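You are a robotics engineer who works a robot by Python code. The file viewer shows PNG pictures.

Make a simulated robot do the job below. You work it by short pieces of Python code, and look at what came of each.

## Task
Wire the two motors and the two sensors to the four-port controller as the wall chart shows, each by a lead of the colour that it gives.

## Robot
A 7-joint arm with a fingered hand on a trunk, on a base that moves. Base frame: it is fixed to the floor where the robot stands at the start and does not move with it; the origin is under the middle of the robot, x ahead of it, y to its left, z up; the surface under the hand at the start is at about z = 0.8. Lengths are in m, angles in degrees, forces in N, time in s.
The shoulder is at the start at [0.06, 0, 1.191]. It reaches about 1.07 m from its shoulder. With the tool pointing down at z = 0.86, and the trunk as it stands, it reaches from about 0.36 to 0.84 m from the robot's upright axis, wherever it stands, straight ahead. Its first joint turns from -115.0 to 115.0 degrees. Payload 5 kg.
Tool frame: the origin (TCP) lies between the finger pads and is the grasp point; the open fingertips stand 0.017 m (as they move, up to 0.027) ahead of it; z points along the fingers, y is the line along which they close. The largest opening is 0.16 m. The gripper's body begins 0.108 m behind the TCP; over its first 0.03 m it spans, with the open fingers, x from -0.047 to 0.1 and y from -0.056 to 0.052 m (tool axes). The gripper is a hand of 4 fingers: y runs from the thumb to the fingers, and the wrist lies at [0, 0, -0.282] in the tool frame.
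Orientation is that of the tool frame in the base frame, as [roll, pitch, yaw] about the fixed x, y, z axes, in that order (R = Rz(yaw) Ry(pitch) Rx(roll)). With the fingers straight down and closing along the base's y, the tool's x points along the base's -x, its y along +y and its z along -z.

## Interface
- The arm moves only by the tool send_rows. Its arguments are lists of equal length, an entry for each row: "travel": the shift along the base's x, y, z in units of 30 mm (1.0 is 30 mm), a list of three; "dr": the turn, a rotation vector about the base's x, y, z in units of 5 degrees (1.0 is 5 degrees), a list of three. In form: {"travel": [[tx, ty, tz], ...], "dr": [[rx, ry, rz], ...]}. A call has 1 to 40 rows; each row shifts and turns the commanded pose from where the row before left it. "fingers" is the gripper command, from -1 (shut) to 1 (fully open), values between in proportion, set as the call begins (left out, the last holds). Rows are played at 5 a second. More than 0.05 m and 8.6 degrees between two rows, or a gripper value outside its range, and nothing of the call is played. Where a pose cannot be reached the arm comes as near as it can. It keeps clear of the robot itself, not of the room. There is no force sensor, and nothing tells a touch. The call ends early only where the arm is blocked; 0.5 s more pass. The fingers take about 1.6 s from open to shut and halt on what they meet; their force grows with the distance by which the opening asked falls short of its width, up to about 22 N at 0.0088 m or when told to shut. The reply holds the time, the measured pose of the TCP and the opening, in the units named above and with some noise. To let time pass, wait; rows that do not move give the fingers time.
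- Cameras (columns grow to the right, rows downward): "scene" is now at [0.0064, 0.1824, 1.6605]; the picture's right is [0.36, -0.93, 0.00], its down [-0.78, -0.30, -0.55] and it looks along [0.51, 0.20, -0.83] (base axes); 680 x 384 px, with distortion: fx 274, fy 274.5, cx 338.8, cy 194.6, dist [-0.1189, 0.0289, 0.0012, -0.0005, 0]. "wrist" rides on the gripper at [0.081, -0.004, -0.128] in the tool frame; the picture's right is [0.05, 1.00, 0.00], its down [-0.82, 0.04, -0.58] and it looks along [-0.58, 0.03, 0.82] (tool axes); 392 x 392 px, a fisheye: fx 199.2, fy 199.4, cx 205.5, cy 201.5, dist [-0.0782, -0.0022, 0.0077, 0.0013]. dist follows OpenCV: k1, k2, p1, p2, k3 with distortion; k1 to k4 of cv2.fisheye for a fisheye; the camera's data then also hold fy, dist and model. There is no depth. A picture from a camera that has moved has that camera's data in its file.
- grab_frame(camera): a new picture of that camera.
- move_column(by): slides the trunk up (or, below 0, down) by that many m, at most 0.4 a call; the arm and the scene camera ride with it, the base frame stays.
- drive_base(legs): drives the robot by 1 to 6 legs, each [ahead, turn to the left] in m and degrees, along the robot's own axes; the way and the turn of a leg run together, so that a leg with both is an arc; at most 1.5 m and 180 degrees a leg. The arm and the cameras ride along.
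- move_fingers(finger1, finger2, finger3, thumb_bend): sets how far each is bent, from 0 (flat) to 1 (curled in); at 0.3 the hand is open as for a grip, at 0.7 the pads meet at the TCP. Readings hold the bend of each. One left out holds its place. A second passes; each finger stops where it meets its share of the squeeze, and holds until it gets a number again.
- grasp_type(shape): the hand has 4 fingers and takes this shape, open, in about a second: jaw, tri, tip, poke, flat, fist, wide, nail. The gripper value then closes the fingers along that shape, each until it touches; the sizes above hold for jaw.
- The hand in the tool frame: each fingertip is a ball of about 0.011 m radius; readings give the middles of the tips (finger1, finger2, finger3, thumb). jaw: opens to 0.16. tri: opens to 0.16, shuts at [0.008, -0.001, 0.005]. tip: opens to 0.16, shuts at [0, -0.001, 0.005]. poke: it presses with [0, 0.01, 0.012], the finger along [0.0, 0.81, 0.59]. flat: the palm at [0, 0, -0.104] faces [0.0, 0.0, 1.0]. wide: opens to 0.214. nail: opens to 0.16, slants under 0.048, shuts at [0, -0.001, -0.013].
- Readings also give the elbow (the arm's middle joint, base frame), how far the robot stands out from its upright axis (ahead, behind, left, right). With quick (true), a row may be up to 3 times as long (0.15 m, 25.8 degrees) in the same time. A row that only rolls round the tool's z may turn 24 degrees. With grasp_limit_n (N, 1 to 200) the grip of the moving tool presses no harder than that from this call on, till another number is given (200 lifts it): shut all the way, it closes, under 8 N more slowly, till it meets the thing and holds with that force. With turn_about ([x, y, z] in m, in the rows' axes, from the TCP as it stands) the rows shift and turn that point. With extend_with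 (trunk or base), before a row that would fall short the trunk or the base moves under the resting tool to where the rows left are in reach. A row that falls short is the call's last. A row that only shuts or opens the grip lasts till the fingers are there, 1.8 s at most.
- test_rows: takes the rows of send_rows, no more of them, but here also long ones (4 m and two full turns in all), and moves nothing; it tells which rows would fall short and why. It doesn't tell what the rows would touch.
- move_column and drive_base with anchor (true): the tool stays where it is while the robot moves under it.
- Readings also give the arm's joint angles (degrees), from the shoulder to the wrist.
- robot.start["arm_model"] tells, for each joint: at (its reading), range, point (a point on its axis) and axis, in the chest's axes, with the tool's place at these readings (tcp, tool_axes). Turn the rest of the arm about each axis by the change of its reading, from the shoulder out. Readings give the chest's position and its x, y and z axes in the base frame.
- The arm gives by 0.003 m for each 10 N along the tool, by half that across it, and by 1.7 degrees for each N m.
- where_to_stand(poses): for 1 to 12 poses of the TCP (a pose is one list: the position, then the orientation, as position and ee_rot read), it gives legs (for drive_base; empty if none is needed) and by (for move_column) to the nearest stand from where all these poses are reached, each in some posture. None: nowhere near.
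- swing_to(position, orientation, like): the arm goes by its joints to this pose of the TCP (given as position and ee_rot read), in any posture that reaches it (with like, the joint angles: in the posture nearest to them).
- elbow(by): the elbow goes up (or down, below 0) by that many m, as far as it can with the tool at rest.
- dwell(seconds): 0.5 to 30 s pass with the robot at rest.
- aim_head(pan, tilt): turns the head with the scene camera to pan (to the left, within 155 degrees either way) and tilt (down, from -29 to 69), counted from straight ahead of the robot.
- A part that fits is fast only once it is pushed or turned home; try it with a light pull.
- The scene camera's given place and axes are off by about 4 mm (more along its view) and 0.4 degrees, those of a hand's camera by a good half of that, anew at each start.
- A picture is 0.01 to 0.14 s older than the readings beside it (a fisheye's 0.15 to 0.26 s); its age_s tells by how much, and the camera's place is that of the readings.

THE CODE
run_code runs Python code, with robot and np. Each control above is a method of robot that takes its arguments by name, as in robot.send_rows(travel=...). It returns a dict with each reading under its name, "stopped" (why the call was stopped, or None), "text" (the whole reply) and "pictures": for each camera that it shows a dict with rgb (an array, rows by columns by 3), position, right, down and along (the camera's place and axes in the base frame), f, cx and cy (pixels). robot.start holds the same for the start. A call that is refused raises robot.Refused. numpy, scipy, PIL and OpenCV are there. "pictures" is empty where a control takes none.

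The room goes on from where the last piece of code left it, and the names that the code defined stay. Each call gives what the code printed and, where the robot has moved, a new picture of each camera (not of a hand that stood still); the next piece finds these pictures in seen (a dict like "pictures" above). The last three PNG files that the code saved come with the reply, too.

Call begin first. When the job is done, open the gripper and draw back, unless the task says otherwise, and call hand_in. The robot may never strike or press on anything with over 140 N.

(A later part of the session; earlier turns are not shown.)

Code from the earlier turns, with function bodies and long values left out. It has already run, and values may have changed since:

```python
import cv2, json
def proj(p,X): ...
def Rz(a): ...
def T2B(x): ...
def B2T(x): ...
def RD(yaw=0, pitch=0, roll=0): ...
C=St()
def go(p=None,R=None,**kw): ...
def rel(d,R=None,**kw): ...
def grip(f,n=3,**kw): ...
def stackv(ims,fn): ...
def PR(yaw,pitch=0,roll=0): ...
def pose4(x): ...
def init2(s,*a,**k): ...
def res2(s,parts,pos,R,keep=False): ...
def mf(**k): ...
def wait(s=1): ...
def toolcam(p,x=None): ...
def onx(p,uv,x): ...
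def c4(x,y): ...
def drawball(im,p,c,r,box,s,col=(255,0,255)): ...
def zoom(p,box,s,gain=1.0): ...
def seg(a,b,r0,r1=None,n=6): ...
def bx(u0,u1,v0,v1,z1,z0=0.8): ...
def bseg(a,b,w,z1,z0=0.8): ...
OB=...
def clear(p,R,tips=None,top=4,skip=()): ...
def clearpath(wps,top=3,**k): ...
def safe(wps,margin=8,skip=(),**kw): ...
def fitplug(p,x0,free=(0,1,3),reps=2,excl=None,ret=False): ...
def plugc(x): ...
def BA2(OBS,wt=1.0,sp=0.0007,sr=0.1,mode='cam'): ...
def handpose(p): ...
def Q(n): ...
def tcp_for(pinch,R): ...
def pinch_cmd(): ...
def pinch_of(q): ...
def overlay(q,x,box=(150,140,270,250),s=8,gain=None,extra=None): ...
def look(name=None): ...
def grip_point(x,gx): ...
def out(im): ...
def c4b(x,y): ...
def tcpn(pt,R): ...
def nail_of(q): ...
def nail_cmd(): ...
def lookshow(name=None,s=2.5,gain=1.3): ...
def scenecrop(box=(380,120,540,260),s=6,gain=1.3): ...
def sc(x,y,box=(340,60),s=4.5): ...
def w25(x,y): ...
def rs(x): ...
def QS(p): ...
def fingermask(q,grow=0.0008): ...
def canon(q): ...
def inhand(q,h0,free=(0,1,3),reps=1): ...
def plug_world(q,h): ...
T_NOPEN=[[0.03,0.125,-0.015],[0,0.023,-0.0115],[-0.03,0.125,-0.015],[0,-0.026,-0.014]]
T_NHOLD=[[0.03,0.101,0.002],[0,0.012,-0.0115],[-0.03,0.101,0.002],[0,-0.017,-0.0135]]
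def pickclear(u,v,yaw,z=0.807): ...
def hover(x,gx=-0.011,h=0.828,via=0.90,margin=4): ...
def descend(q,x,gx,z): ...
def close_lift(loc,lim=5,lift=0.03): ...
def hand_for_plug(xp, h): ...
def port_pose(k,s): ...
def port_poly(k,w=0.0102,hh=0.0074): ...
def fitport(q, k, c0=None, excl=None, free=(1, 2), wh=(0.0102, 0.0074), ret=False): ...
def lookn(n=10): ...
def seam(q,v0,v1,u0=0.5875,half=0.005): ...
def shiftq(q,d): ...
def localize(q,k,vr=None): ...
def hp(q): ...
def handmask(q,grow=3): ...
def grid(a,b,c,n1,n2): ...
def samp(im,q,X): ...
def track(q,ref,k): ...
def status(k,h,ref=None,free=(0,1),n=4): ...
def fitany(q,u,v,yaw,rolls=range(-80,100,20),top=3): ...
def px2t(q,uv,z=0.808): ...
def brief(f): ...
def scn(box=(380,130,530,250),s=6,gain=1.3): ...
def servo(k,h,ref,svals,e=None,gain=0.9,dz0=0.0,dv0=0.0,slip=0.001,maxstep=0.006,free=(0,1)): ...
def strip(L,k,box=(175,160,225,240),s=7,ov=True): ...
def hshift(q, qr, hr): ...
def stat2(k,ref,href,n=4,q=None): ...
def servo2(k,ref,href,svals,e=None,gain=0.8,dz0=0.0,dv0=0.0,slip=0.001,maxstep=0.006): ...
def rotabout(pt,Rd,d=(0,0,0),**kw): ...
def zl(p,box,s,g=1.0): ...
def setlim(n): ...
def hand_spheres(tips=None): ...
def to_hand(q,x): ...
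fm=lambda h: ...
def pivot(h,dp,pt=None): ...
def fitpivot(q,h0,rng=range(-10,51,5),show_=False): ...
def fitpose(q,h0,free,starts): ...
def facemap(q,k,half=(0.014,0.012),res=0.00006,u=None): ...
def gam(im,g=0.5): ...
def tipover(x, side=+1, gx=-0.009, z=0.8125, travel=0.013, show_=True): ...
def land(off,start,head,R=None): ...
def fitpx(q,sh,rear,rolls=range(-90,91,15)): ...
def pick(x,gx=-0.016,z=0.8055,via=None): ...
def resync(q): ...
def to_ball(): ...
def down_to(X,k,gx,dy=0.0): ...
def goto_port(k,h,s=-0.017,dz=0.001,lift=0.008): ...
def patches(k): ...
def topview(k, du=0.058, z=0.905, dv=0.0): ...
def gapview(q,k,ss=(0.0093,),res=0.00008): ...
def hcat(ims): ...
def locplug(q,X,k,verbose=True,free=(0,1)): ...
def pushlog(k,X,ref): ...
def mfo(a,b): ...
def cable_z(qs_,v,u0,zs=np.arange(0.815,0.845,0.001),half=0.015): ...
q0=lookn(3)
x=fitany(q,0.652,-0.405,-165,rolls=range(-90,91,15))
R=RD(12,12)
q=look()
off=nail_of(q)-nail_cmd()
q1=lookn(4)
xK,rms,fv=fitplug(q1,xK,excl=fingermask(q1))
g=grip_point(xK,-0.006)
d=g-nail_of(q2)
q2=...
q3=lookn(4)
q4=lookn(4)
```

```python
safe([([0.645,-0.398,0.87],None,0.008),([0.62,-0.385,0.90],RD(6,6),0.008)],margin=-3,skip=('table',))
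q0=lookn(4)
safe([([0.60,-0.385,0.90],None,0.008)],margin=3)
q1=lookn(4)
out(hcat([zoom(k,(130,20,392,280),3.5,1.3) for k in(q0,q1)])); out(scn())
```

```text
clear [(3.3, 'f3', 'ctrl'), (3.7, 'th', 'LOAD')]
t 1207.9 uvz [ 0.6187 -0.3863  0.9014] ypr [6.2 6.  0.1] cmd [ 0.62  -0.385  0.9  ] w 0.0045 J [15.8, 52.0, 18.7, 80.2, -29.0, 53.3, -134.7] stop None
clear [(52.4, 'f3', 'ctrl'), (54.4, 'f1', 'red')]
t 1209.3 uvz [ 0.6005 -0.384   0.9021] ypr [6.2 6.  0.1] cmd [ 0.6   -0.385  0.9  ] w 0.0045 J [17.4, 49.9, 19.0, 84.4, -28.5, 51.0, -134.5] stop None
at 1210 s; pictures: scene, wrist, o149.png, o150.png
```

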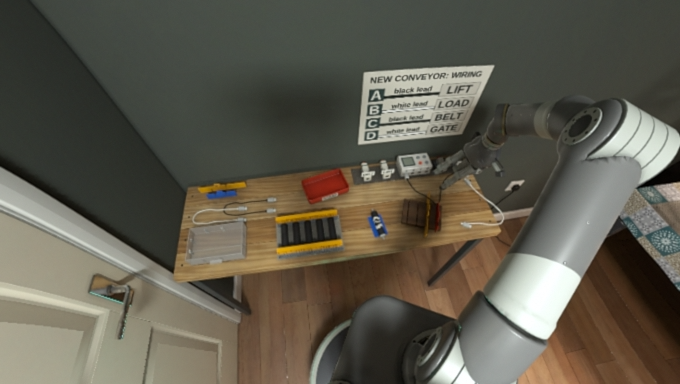

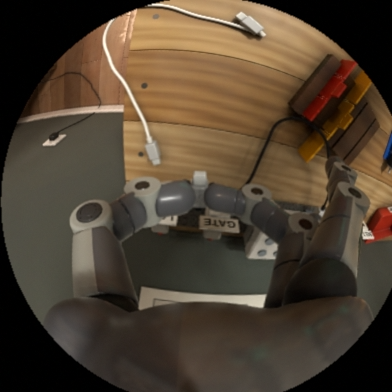

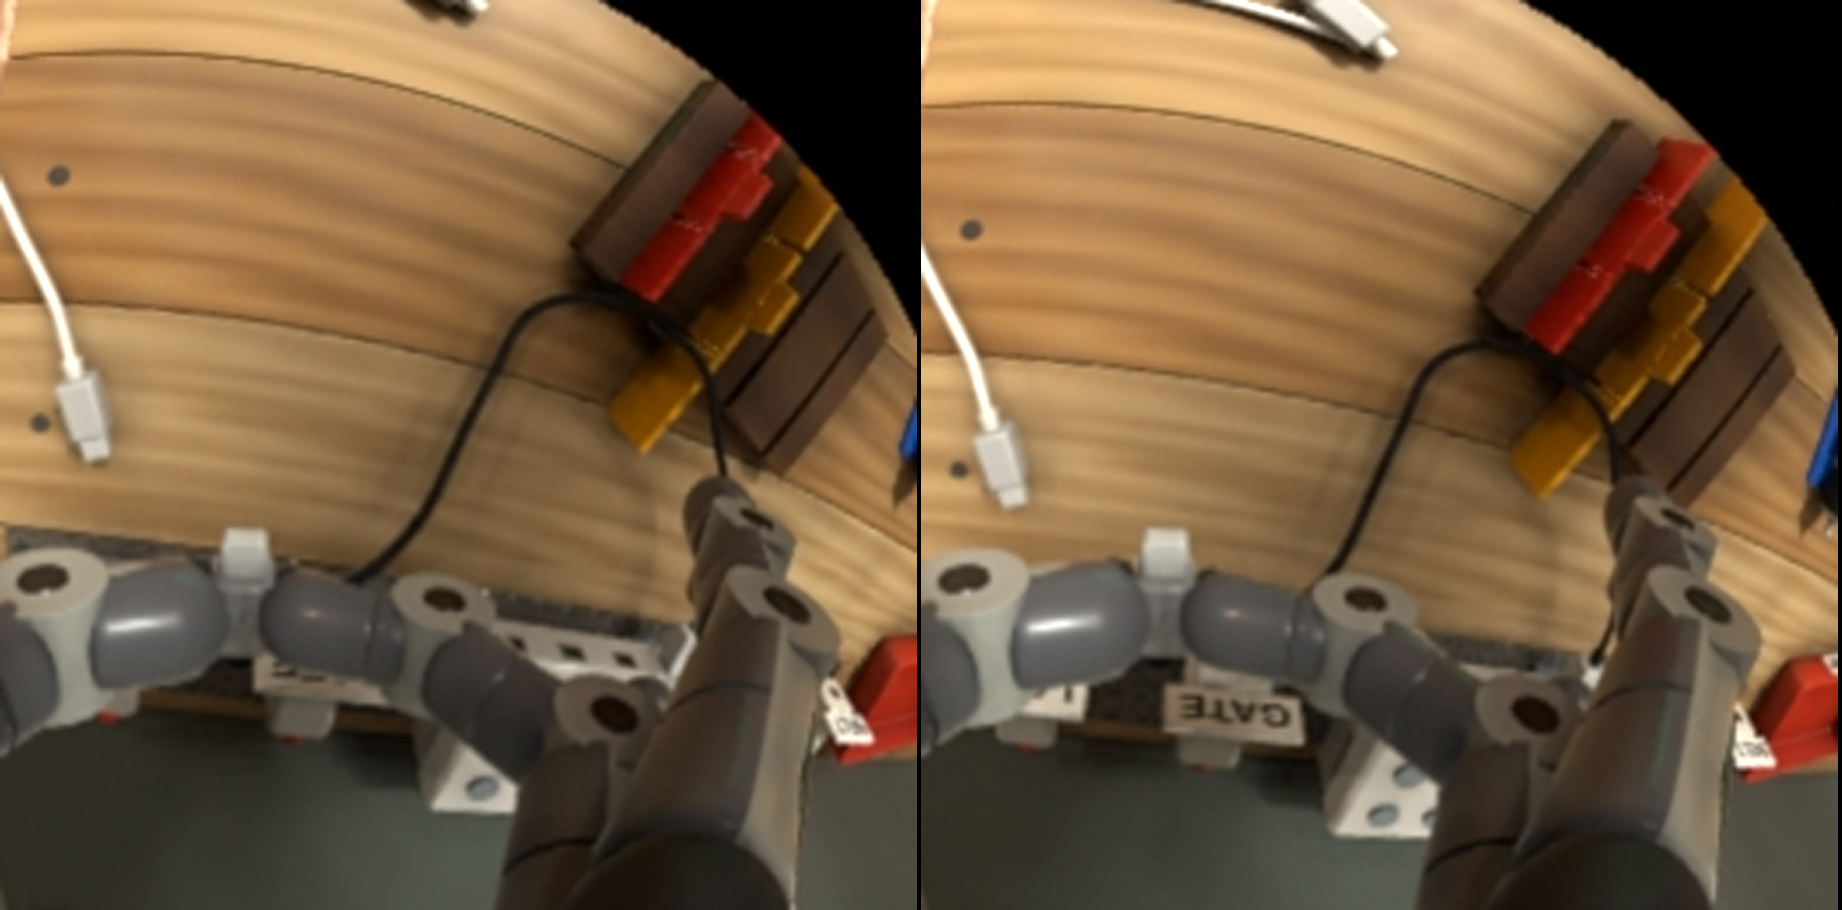

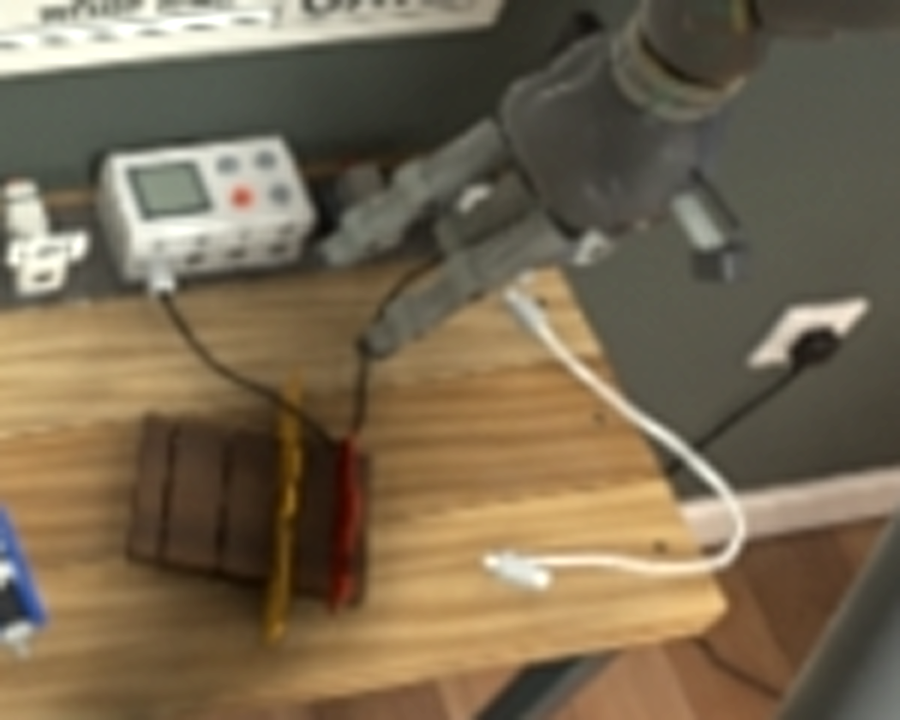

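```python
R=RD(3,11); g=np.array([0.624,-0.403,0.8058])
safe([(tcpn(g+[0,0,0.03],R),R,0.008),(tcpn(g+[0,0,0.010],R),R,0.005)],margin=-3,skip=('table',))
q0=lookn(4); print(nail_of(q0))
mf(finger1=0.0,finger3=0.0); wait(2.5); q1=lookn(4); print(nail_of(q1))
out(hcat([zoom(k,(160,150,250,230),6,1.3) for k in(q0,q1)])); out(zoom(q1,(0,0,392,392),2.5,1.3))
```

```text
clear [(20.0, 'f1', 'yellow'), (21.1, 'f3', 'ctrl')]
t 1212.8 uvz [ 0.625  -0.4035  0.8185] ypr [ 3.2 10.8  0. ] cmd [ 0.624  -0.4025  0.8158] w 0.0045 J [17.6, 59.9, 18.0, 80.0, -24.9, 39.5, -131.1] stop None
[ 0.6258 -0.404   0.8177]
{'finger1': 0.0, 'finger3': 0.0} w 0.1221 bend [0.09, 0.74, 0.07, 0.59] tips [[0.0299, 0.117, -0.0102], [-0.0003, 0.012, -0.0106], [-0.0301, 0.1188, -0.0094], [0.0004, -0.0162, -0.0143]] 
w 0.1224 bend [0.08, 0.74, 0.06, 0.59] tips [[0.0297, 0.1182, -0.0099], [-0.0003, 0.012, -0.0106], [-0.0301, 0.1199, -0.0105], [0.0004, -0.0162, -0.0143]]
[ 0.6257 -0.404   0.8177]
at 1217 s; pictures: scene, wrist, o151.png, o152.png
```

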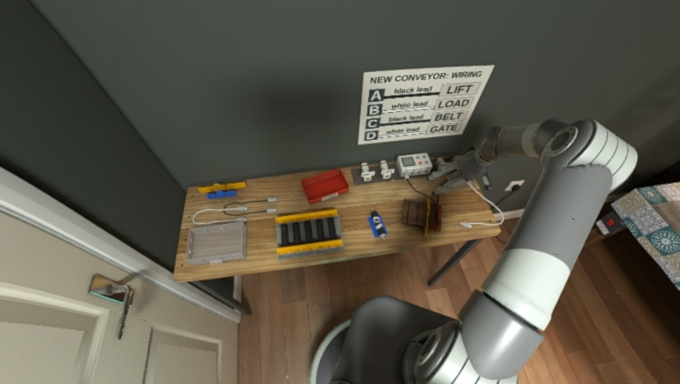

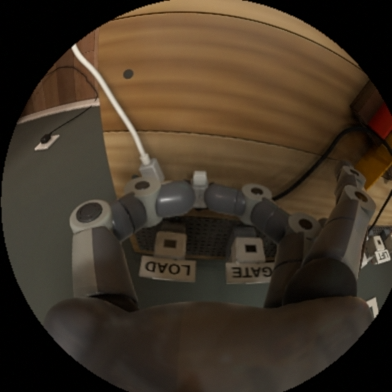

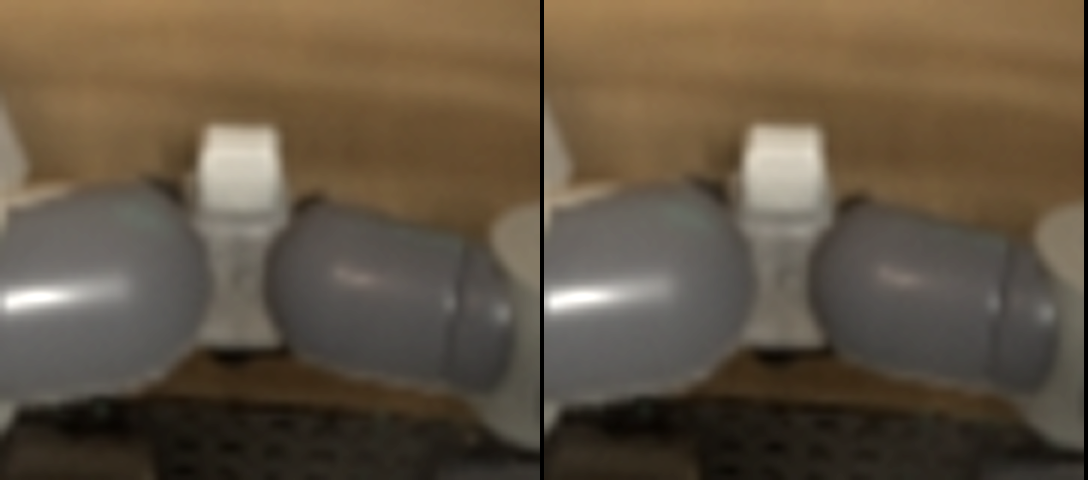

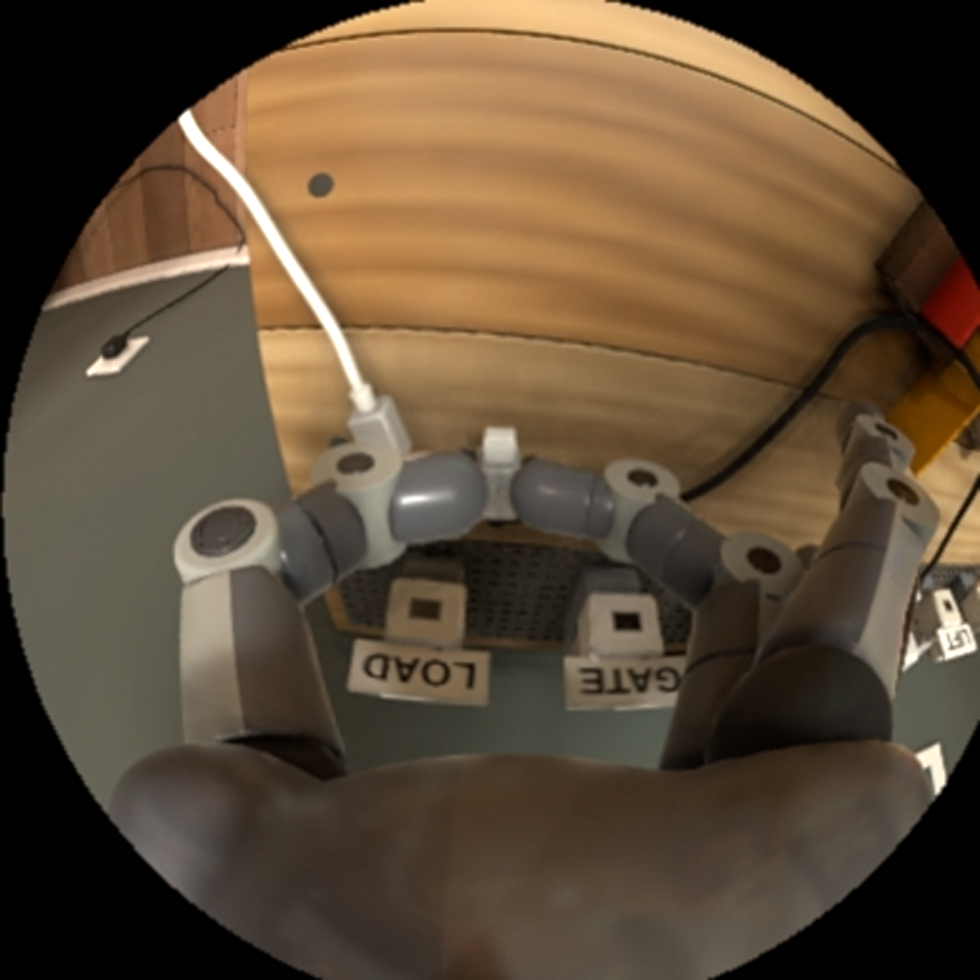

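```python
rel([0,0,0.8060-nail_of(q1)[2]],step=0.003,verbose=False); q0=lookn(3); print(nail_of(q0))
if nail_of(q0)[2]>0.8066: rel([0,0,0.8060-nail_of(q0)[2]],step=0.003,verbose=False); q0=lookn(3); print(nail_of(q0))
grip(-0.79,5); q1=lookn(3)
rel([0,0,0.025],step=0.005,verbose=False); q2=lookn(8)
out(hcat([zoom(k,(160,140,250,240),6,1.3) for k in(q0,q1,q2)]))
```

```text
[ 0.6247 -0.404   0.8069]
[ 0.6247 -0.4041  0.8067]
f -0.79 w 0.0165 bend [0.08, 0.71, 0.02, 0.55] tips [[0.0295, 0.1193, -0.01], [0.0006, 0.0183, -0.0123], [-0.0299, 0.124, -0.0153], [0.0001, -0.0232, -0.0145]]
at 1224 s; pictures: scene, wrist, o153.png
```

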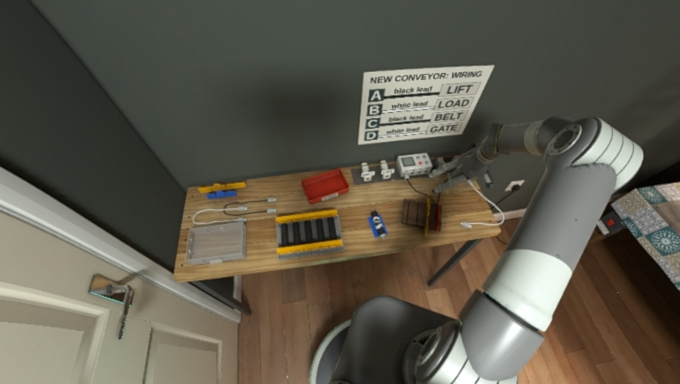

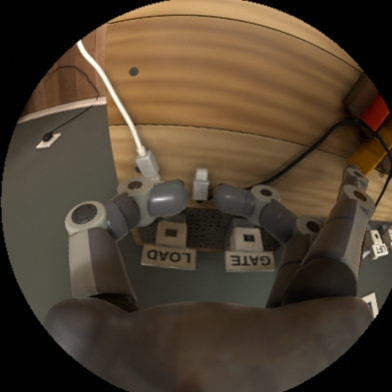

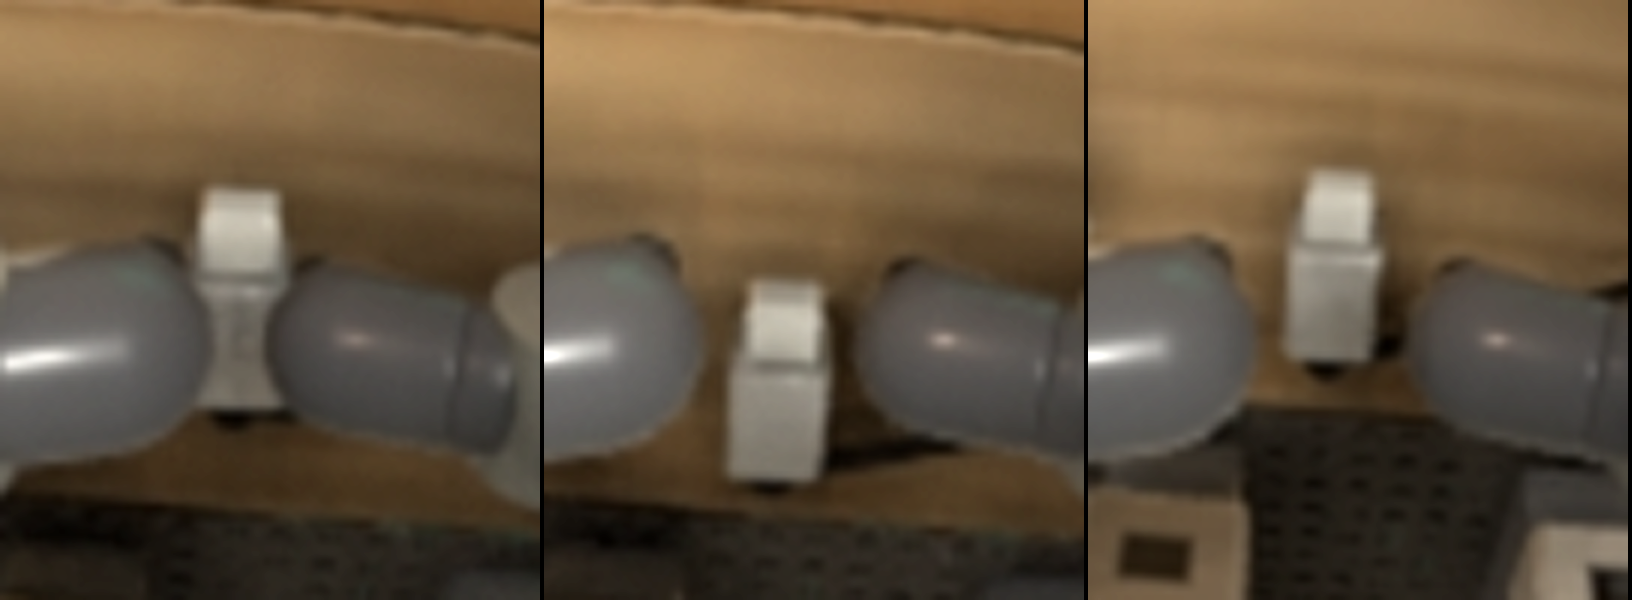

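```python
x,rms,fv=fitplug(q2,[0.635,-0.404,0.8056,-178],excl=fingermask(q2)); print(x,rms)
wait(2); q=lookn(8); xK,rms,fv=fitplug(q,x,excl=fingermask(q)); print(xK,rms)
out(overlay(q,xK,box=(160,140,250,230)))
for pit in (0,4,8,10):
    for gx in (-0.016,-0.014):
        R=RD(xK[3],pit); g=grip_point(xK,gx); g[2]=0.8055
        print(pit,gx,clear(tcpn(g,R),R,T_NOPEN,top=4,skip=('plate','table')),clear(tcpn(g,R),R,T_NHOLD,top=2,skip=('plate','table')))
```

```text
[   0.6345   -0.4036    0.8056 -178.8204    0.        0.    ] 9.70484274795273
w 0.017 bend [0.02, 0.71, 0.02, 0.56] tips [[0.0307, 0.1232, -0.015], [0.0005, 0.0188, -0.0113], [-0.0299, 0.124, -0.0153], [0.0001, -0.0217, -0.0139]]
[   0.6346   -0.4036    0.8056 -178.9254    0.        0.    ] 9.791220640112812
0 -0.016 [(11.7, 'th', 'GATE'), (11.9, 'th', 'GATElab'), (14.0, 'f1', 'LOADlab'), (14.3, 'cam', 'wall')] [(7.5, 'f1', 'LOADlab'), (11.5, 'th', 'GATE')]
0 -0.014 [(13.7, 'th', 'GATE'), (13.9, 'th', 'GATElab'), (14.1, 'f1', 'LOADlab'), (16.3, 'cam', 'wall')] [(7.6, 'f1', 'LOADlab'), (13.5, 'th', 'GATE')]
4 -0.016 [(4.0, 'cam', 'wall'), (7.2, 'th', 'GATElab'), (7.8, 'th', 'GATE'), (11.1, 'f2', 'LOADlab')] [(4.0, 'cam', 'wall'), (6.0, 'f1', 'LOADlab')]
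4 -0.014 [(6.0, 'cam', 'wall'), (9.2, 'th', 'GATElab'), (9.8, 'th', 'GATE'), (12.4, 'f1', 'LOADlab')] [(5.9, 'f1', 'LOADlab'), (6.0, 'cam', 'wall')]
8 -0.016 [(-5.8, 'cam', 'wall'), (2.5, 'th', 'GATElab'), (3.9, 'th', 'GATE'), (6.6, 'f2', 'LOADlab')] [(-5.8, 'cam', 'wall'), (2.4, 'th', 'GATElab')]
8 -0.014 [(-3.8, 'cam', 'wall'), (4.5, 'th', 'GATElab'), (5.8, 'th', 'GATE'), (8.2, 'f2', 'LOADlab')] [(-3.8, 'cam', 'wall'), (4.4, 'th', 'GATElab')]
10 -0.016 [(-10.5, 'cam', 'wall'), (0.2, 'th', 'GATElab'), (2.0, 'th', 'GATE'), (4.6, 'f2', 'LOADlab')] [(-10.5, 'cam', 'wall'), (0.0, 'th', 'GATElab')]
10 -0.014 [(-8.5, 'cam', 'wall'), (2.2, 'th', 'GATElab'), (3.9, 'th', 'GATE'), (6.0, 'f2', 'LOADlab')] [(-8.5, 'cam', 'wall'), (2.0, 'th', 'GATElab')]
at 1227 s; pictures: scene, wrist, o154.png
```

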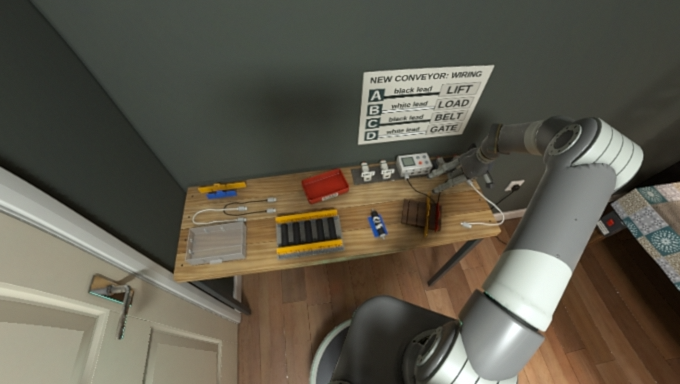

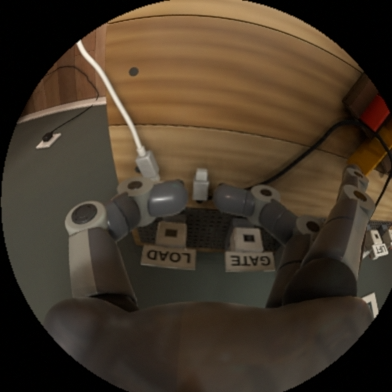

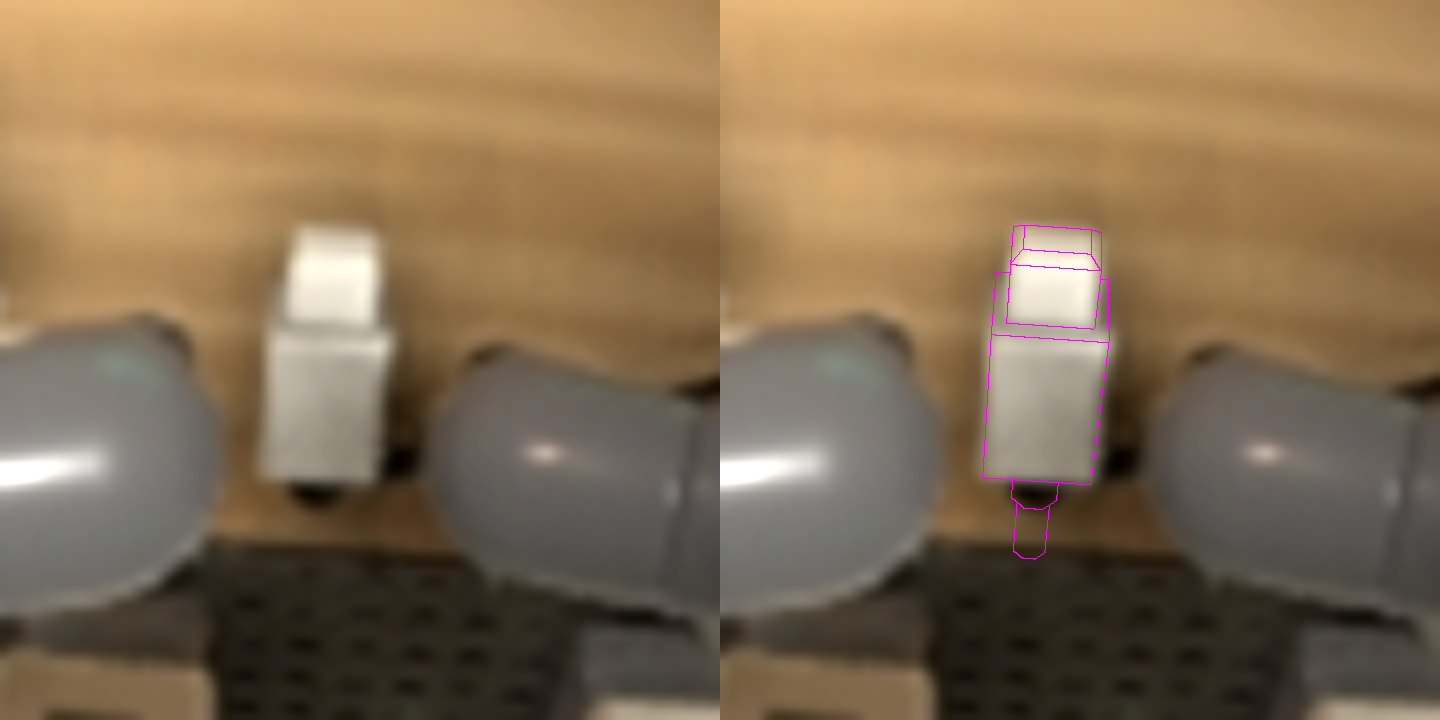

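```python
setlim(12)
gx=-0.0145; PIT=3
R=RD(xK[3],PIT); g=grip_point(xK,gx)
safe([([0.60,-0.40,0.90],RD(0,0),0.012),([0.60,-0.40,0.90],RD(-90,0)),([0.60,-0.40,0.90],RD(-179,0))],margin=4,dstep=8)
safe([(tcpn(np.r_[g[0]-0.01,g[1],0.86],R),R,0.01),(tcpn(np.r_[g[0]-0.003,g[1],0.826],R),R,0.007)],margin=3)
q=lookn(8); xK,rms,fv=fitplug(q,xK,excl=fingermask(q)); print(xK,rms,nail_of(q)); out(overlay(q,xK,box=(160,140,250,230))); out(scn())
```

```text
lim 12 [0.02, 0.71, 0.02, 0.56] [[0.0307, 0.1232, -0.015], [0.0005, 0.0188, -0.0113], [-0.0299, 0.124, -0.0153], [0.0001, -0.0217, -0.0139]]
clear [(11.4, 'f1', 'yellow'), (26.1, 'f3', 'ctrl')]
t 1233.8 uvz [ 0.6012 -0.4016  0.9003] ypr [-179.3   -0.1   -0.1] cmd [ 0.6 -0.4  0.9] w 0.017 J [-11.9, 55.3, -26.3, 76.2, 9.3, 64.0, 21.9] stop None
clear [(11.0, 'cam', 'wall'), (14.7, 'th', 'GATElab')]
t 1236.4 uvz [ 0.6467 -0.4049  0.8245] ypr [-178.9    3.    -0.2] cmd [ 0.6461 -0.4038  0.826 ] w 0.017 J [-10.7, 70.1, -25.6, 57.9, 7.1, 70.2, 25.7] stop None
[   0.6325   -0.4025    0.8056 -174.6254    0.        0.    ] 17.944177258802295 [ 0.6471 -0.4035  0.8258]
at 1237 s; pictures: scene, wrist, o155.png, o156.png
```

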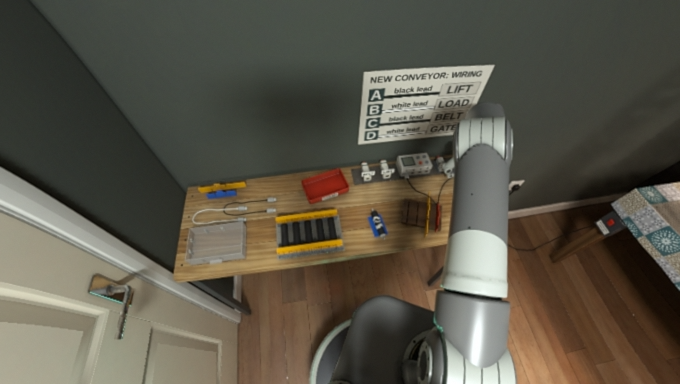

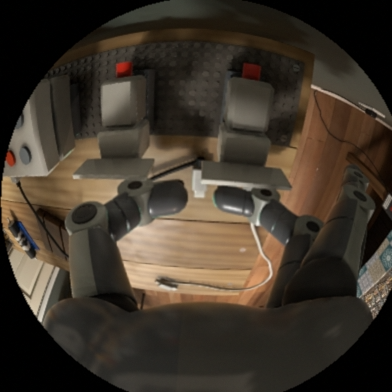

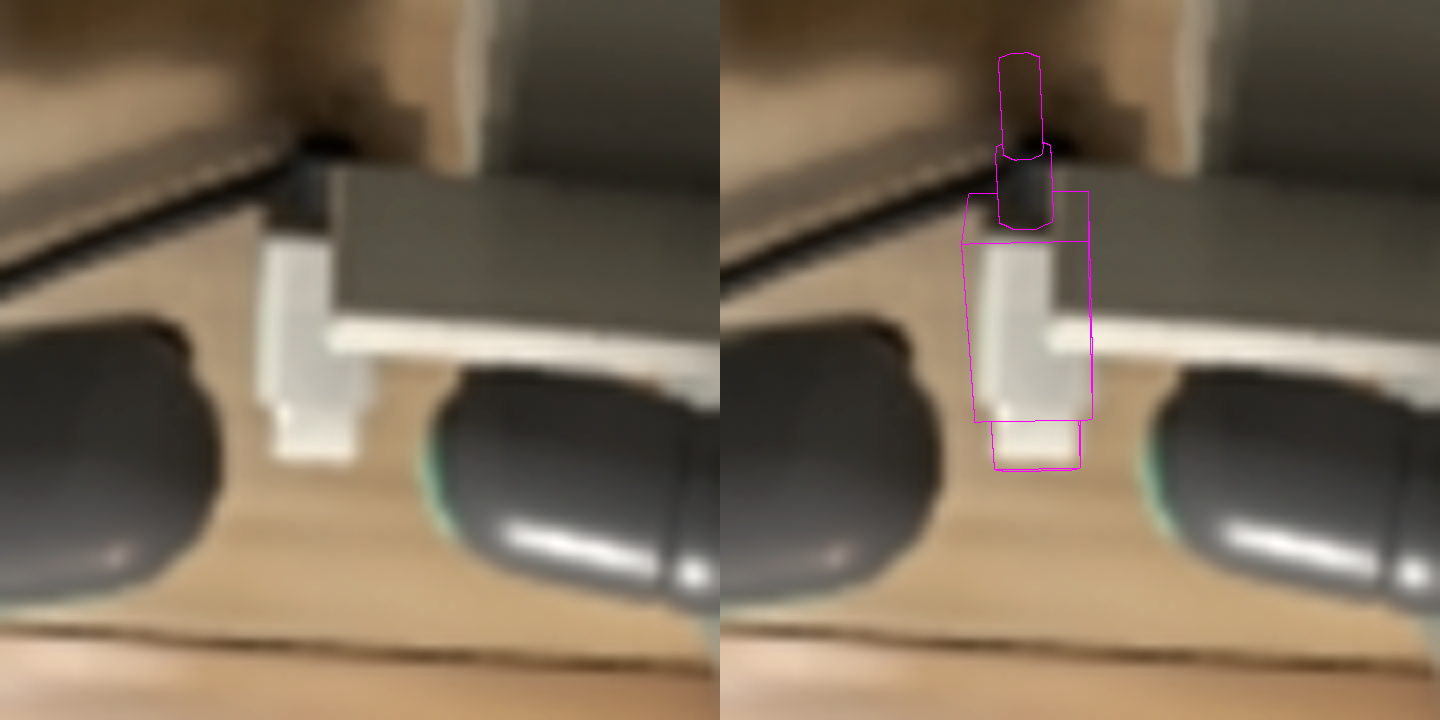

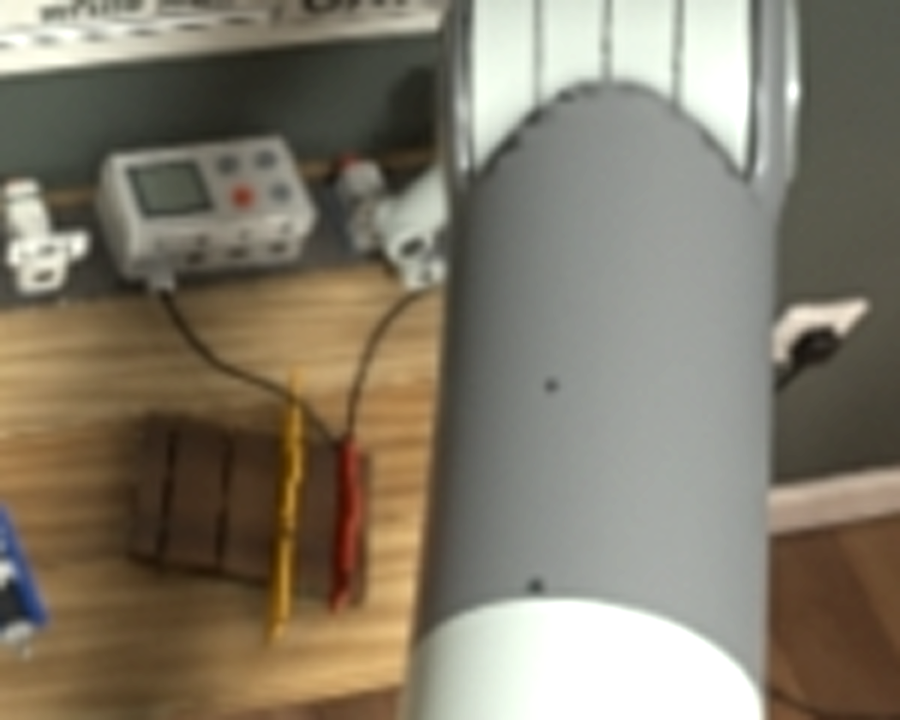

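```python
def obmask(q,keys,grow=0.002):
    m=np.zeros((392,392),np.uint8)
    for k in keys:
        c,h,y=OB[k]; P_=np.array([[a,b,d] for a in np.linspace(-1,1,3) for b in np.linspace(-1,1,7) for d in(-1,1)])*(h+grow)@Rz(y).T+c
        cv2.fillConvexPoly(m,cv2.convexHull(np.round(proj(q,T2B(P_))).astype(np.int32)),1)
    return m>0
xK=np.array([0.6346,-0.4036,0.8056,-179,0,0])
x1,rms,fv=fitplug(q,xK,free=(0,1),excl=fingermask(q)|obmask(q,['LOADlab','GATElab'])); print(x1,rms)
g=grip_point(x1,gx); g[2]=0.8055+0.008
rel(g-nail_of(q),step=0.004,verbose=False); q1=lookn(6)
x2,rms,fv=fitplug(q1,x1,free=(0,1),excl=fingermask(q1)|obmask(q1,['LOADlab','GATElab'])); print(x2,rms,nail_of(q1))
out(np.vstack([overlay(q,x1,box=(160,150,250,220)),overlay(q1,x2,box=(160,150,250,220))]))
```

```text
[   0.6358   -0.4026    0.8056 -179.        0.        0.    ] 7.954961106934841
[   0.6359   -0.4025    0.8056 -179.        0.        0.    ] 11.41450393428417 [ 0.6502 -0.4031  0.8154]
at 1238 s; pictures: scene, wrist, o157.png
```

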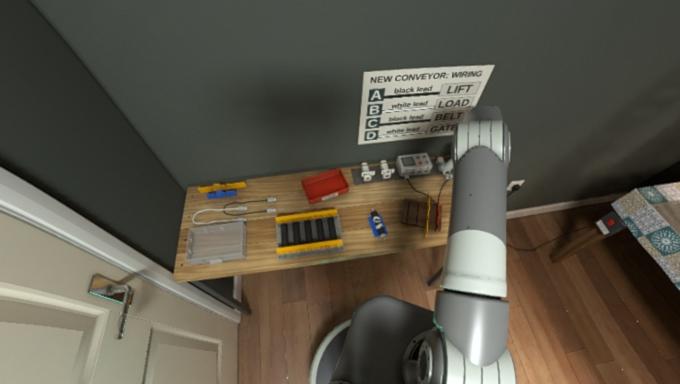

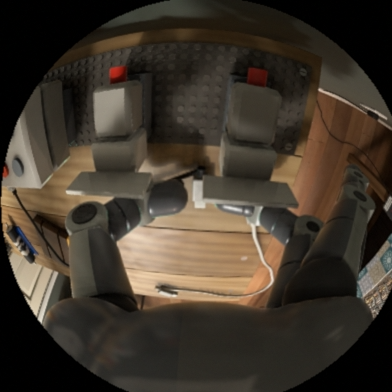

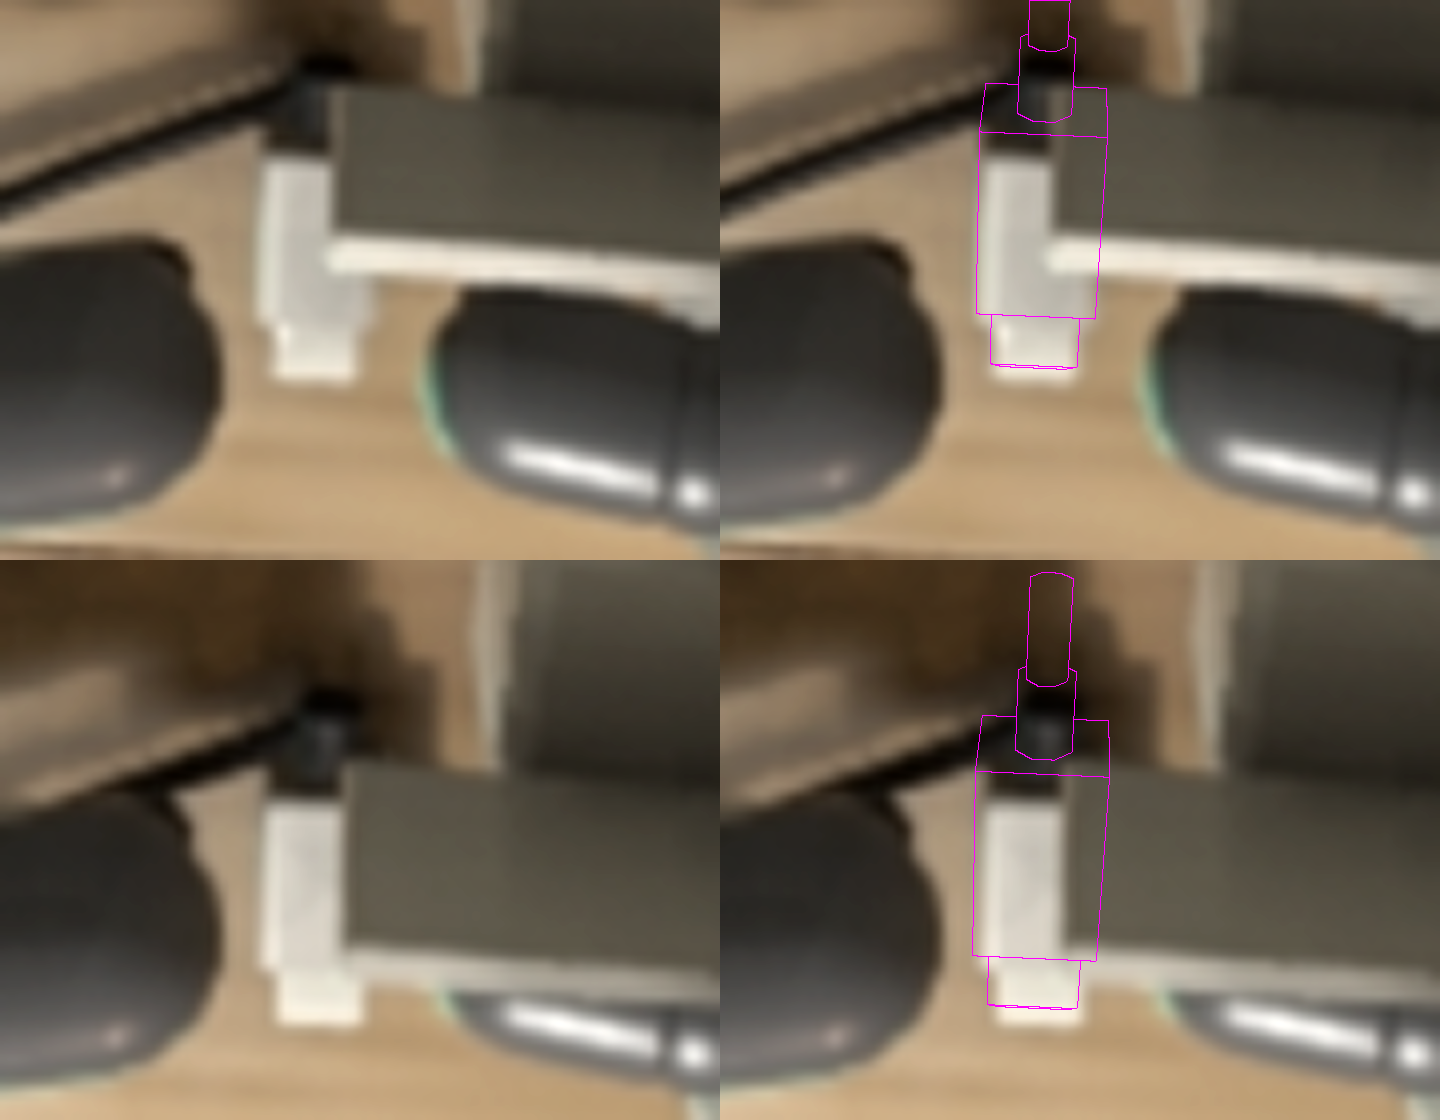

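```python
xK=np.array([0.6333,-0.4031,0.8056,-179,0,0]); g=grip_point(xK,gx); g[2]=0.8055
rel(g-nail_of(q1),step=0.003,verbose=False); q2=lookn(4); print(nail_of(q2),g)
d=g-nail_of(q2)
if abs(d[2])>0.0007: rel([0,0,d[2]],step=0.003,verbose=False); q2=lookn(4); print(nail_of(q2),g)
grip(-1,6,grasp_limit_n=5); q3=lookn(4); print(nail_of(q3))
rel([-0.004,0,0.012],step=0.004,verbose=False); rel([-0.02,0,0.02],step=0.006,verbose=False); q4=lookn(8); print(C.last['fingertips'])
h,rms,fv=inhand(q4,[0.0145,-0.0013,-0.001,0,-3,0],reps=2); print(fm(h),rms)
out(hcat([zoom(k,(160,150,250,230),6,1.3) for k in(q2,q3,q4)])); out(overlay(canon(q4),h,box=(160,150,250,230)))
```

```text
[ 0.6482 -0.4019  0.8045] [ 0.6478 -0.4028  0.8055]
[ 0.647  -0.4021  0.8068] [ 0.6478 -0.4028  0.8055]
f -1 w 0.0056 bend [0.22, 0.74, 0.22, 0.59] tips [[0.0304, 0.1013, 0.0017], [-0.0003, 0.0122, -0.012], [-0.0307, 0.1011, 0.0018], [-0.0002, -0.0173, -0.0139]] 
[ 0.6467 -0.4025  0.8074]
[[0.0299, 0.0999, 0.0019], [-0.0003, 0.0122, -0.012], [-0.0307, 0.1011, 0.0018], [-0.0002, -0.0173, -0.0139]]
[12.5 -2.2 -1.  -0.4 -3.   0. ] 19.01325621027718
at 1247 s; pictures: scene, wrist, o158.png, o159.png
```

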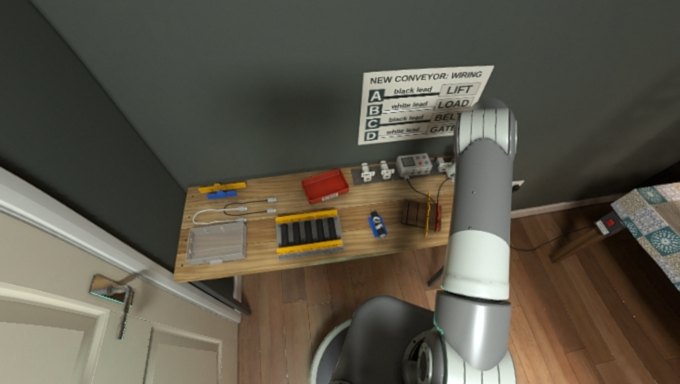

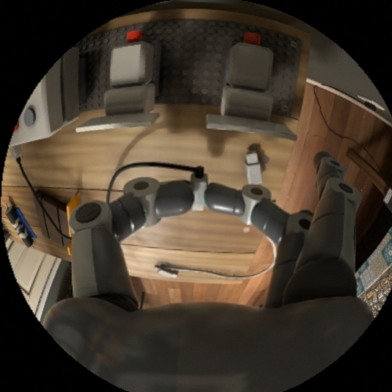

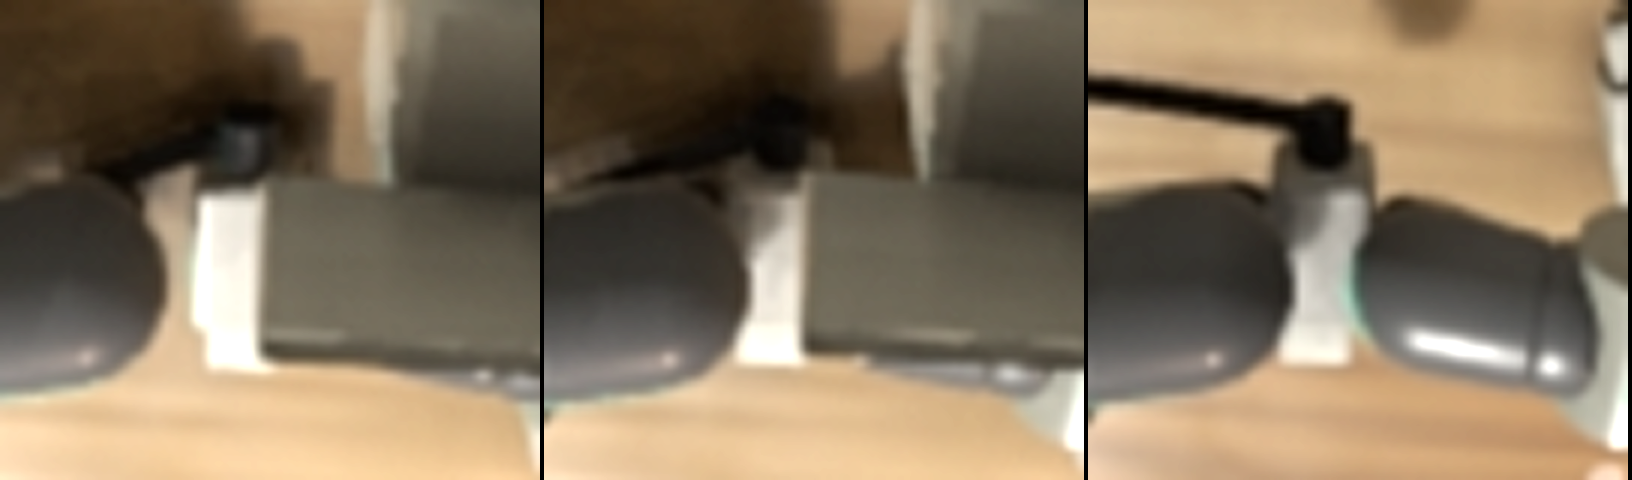

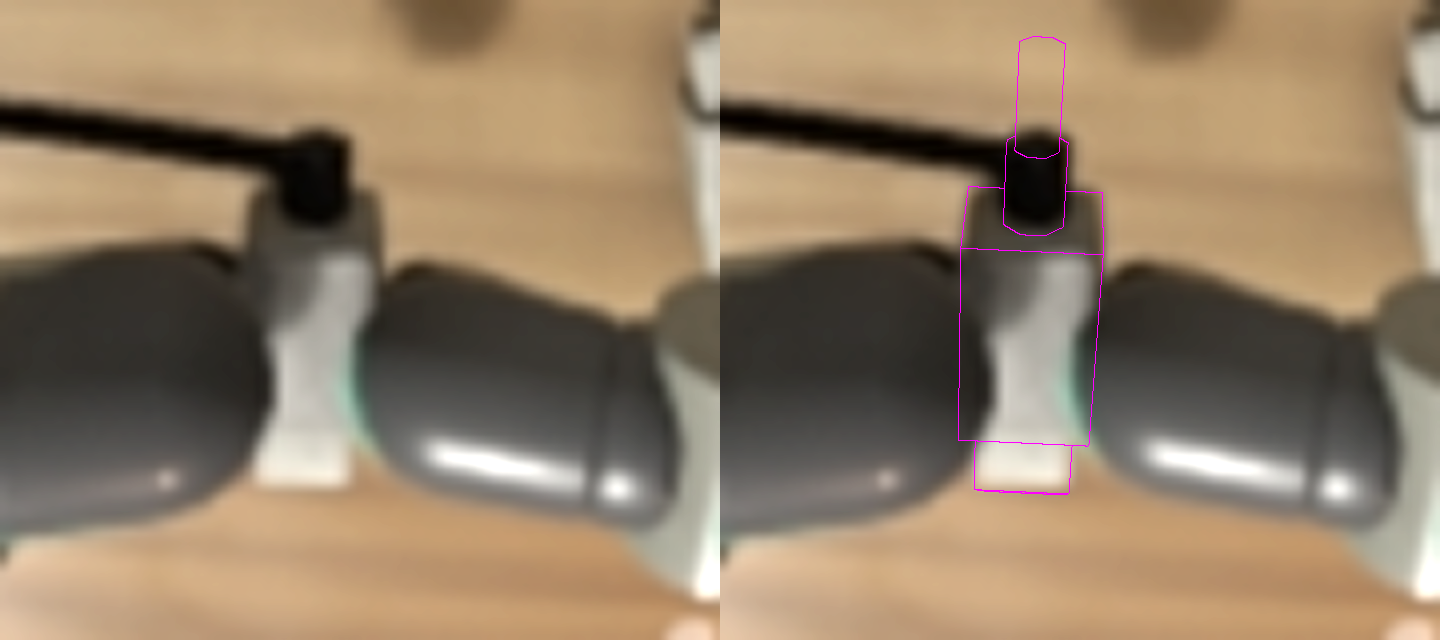

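```python
hK=np.array([0.013,-0.002,-0.0018,-0.4,-3,0])
safe([([0.585,-0.385,0.92],RD(-179,0),0.01),([0.585,-0.37,0.93],RD(-90,0),0.01),([0.585,-0.35,0.94],RD(0,0),0.01)],margin=4,dstep=6)
q0=lookn(3)
safe([([0.59,-0.25,1.01],None,0.012),([0.60,-0.10,1.03],None,0.012)],margin=4)
q1=lookn(4)
out(hcat([zoom(k,(0,0,392,392),2.3,1.2) for k in(q0,q1)])); out(scn((340,110,490,250)))
```

```text
clear [(32.7, 'f1', 'LOADlab'), (35.3, 'f1', 'table')]
t 1255.0 uvz [ 0.585  -0.3504  0.9409] ypr [0.2 0.1 0. ] cmd [ 0.585 -0.35   0.94 ] w 0.0053 J [10.6, 44.2, 14.0, 86.6, -28.4, 59.2, -128.4] stop None
clear [(85.1, 'f1', 'ytab'), (86.5, 'f3', 'ctrl')]
t 1260.8 uvz [ 0.6002 -0.0991  1.0321] ypr [-0.1  0.2 -0.1] cmd [ 0.6  -0.1   1.03] w 0.0053 J [-7.7, 28.5, 19.4, 99.3, -28.5, 63.2, -105.4] stop None
at 1261 s; pictures: scene, wrist, o160.png, o161.png
```

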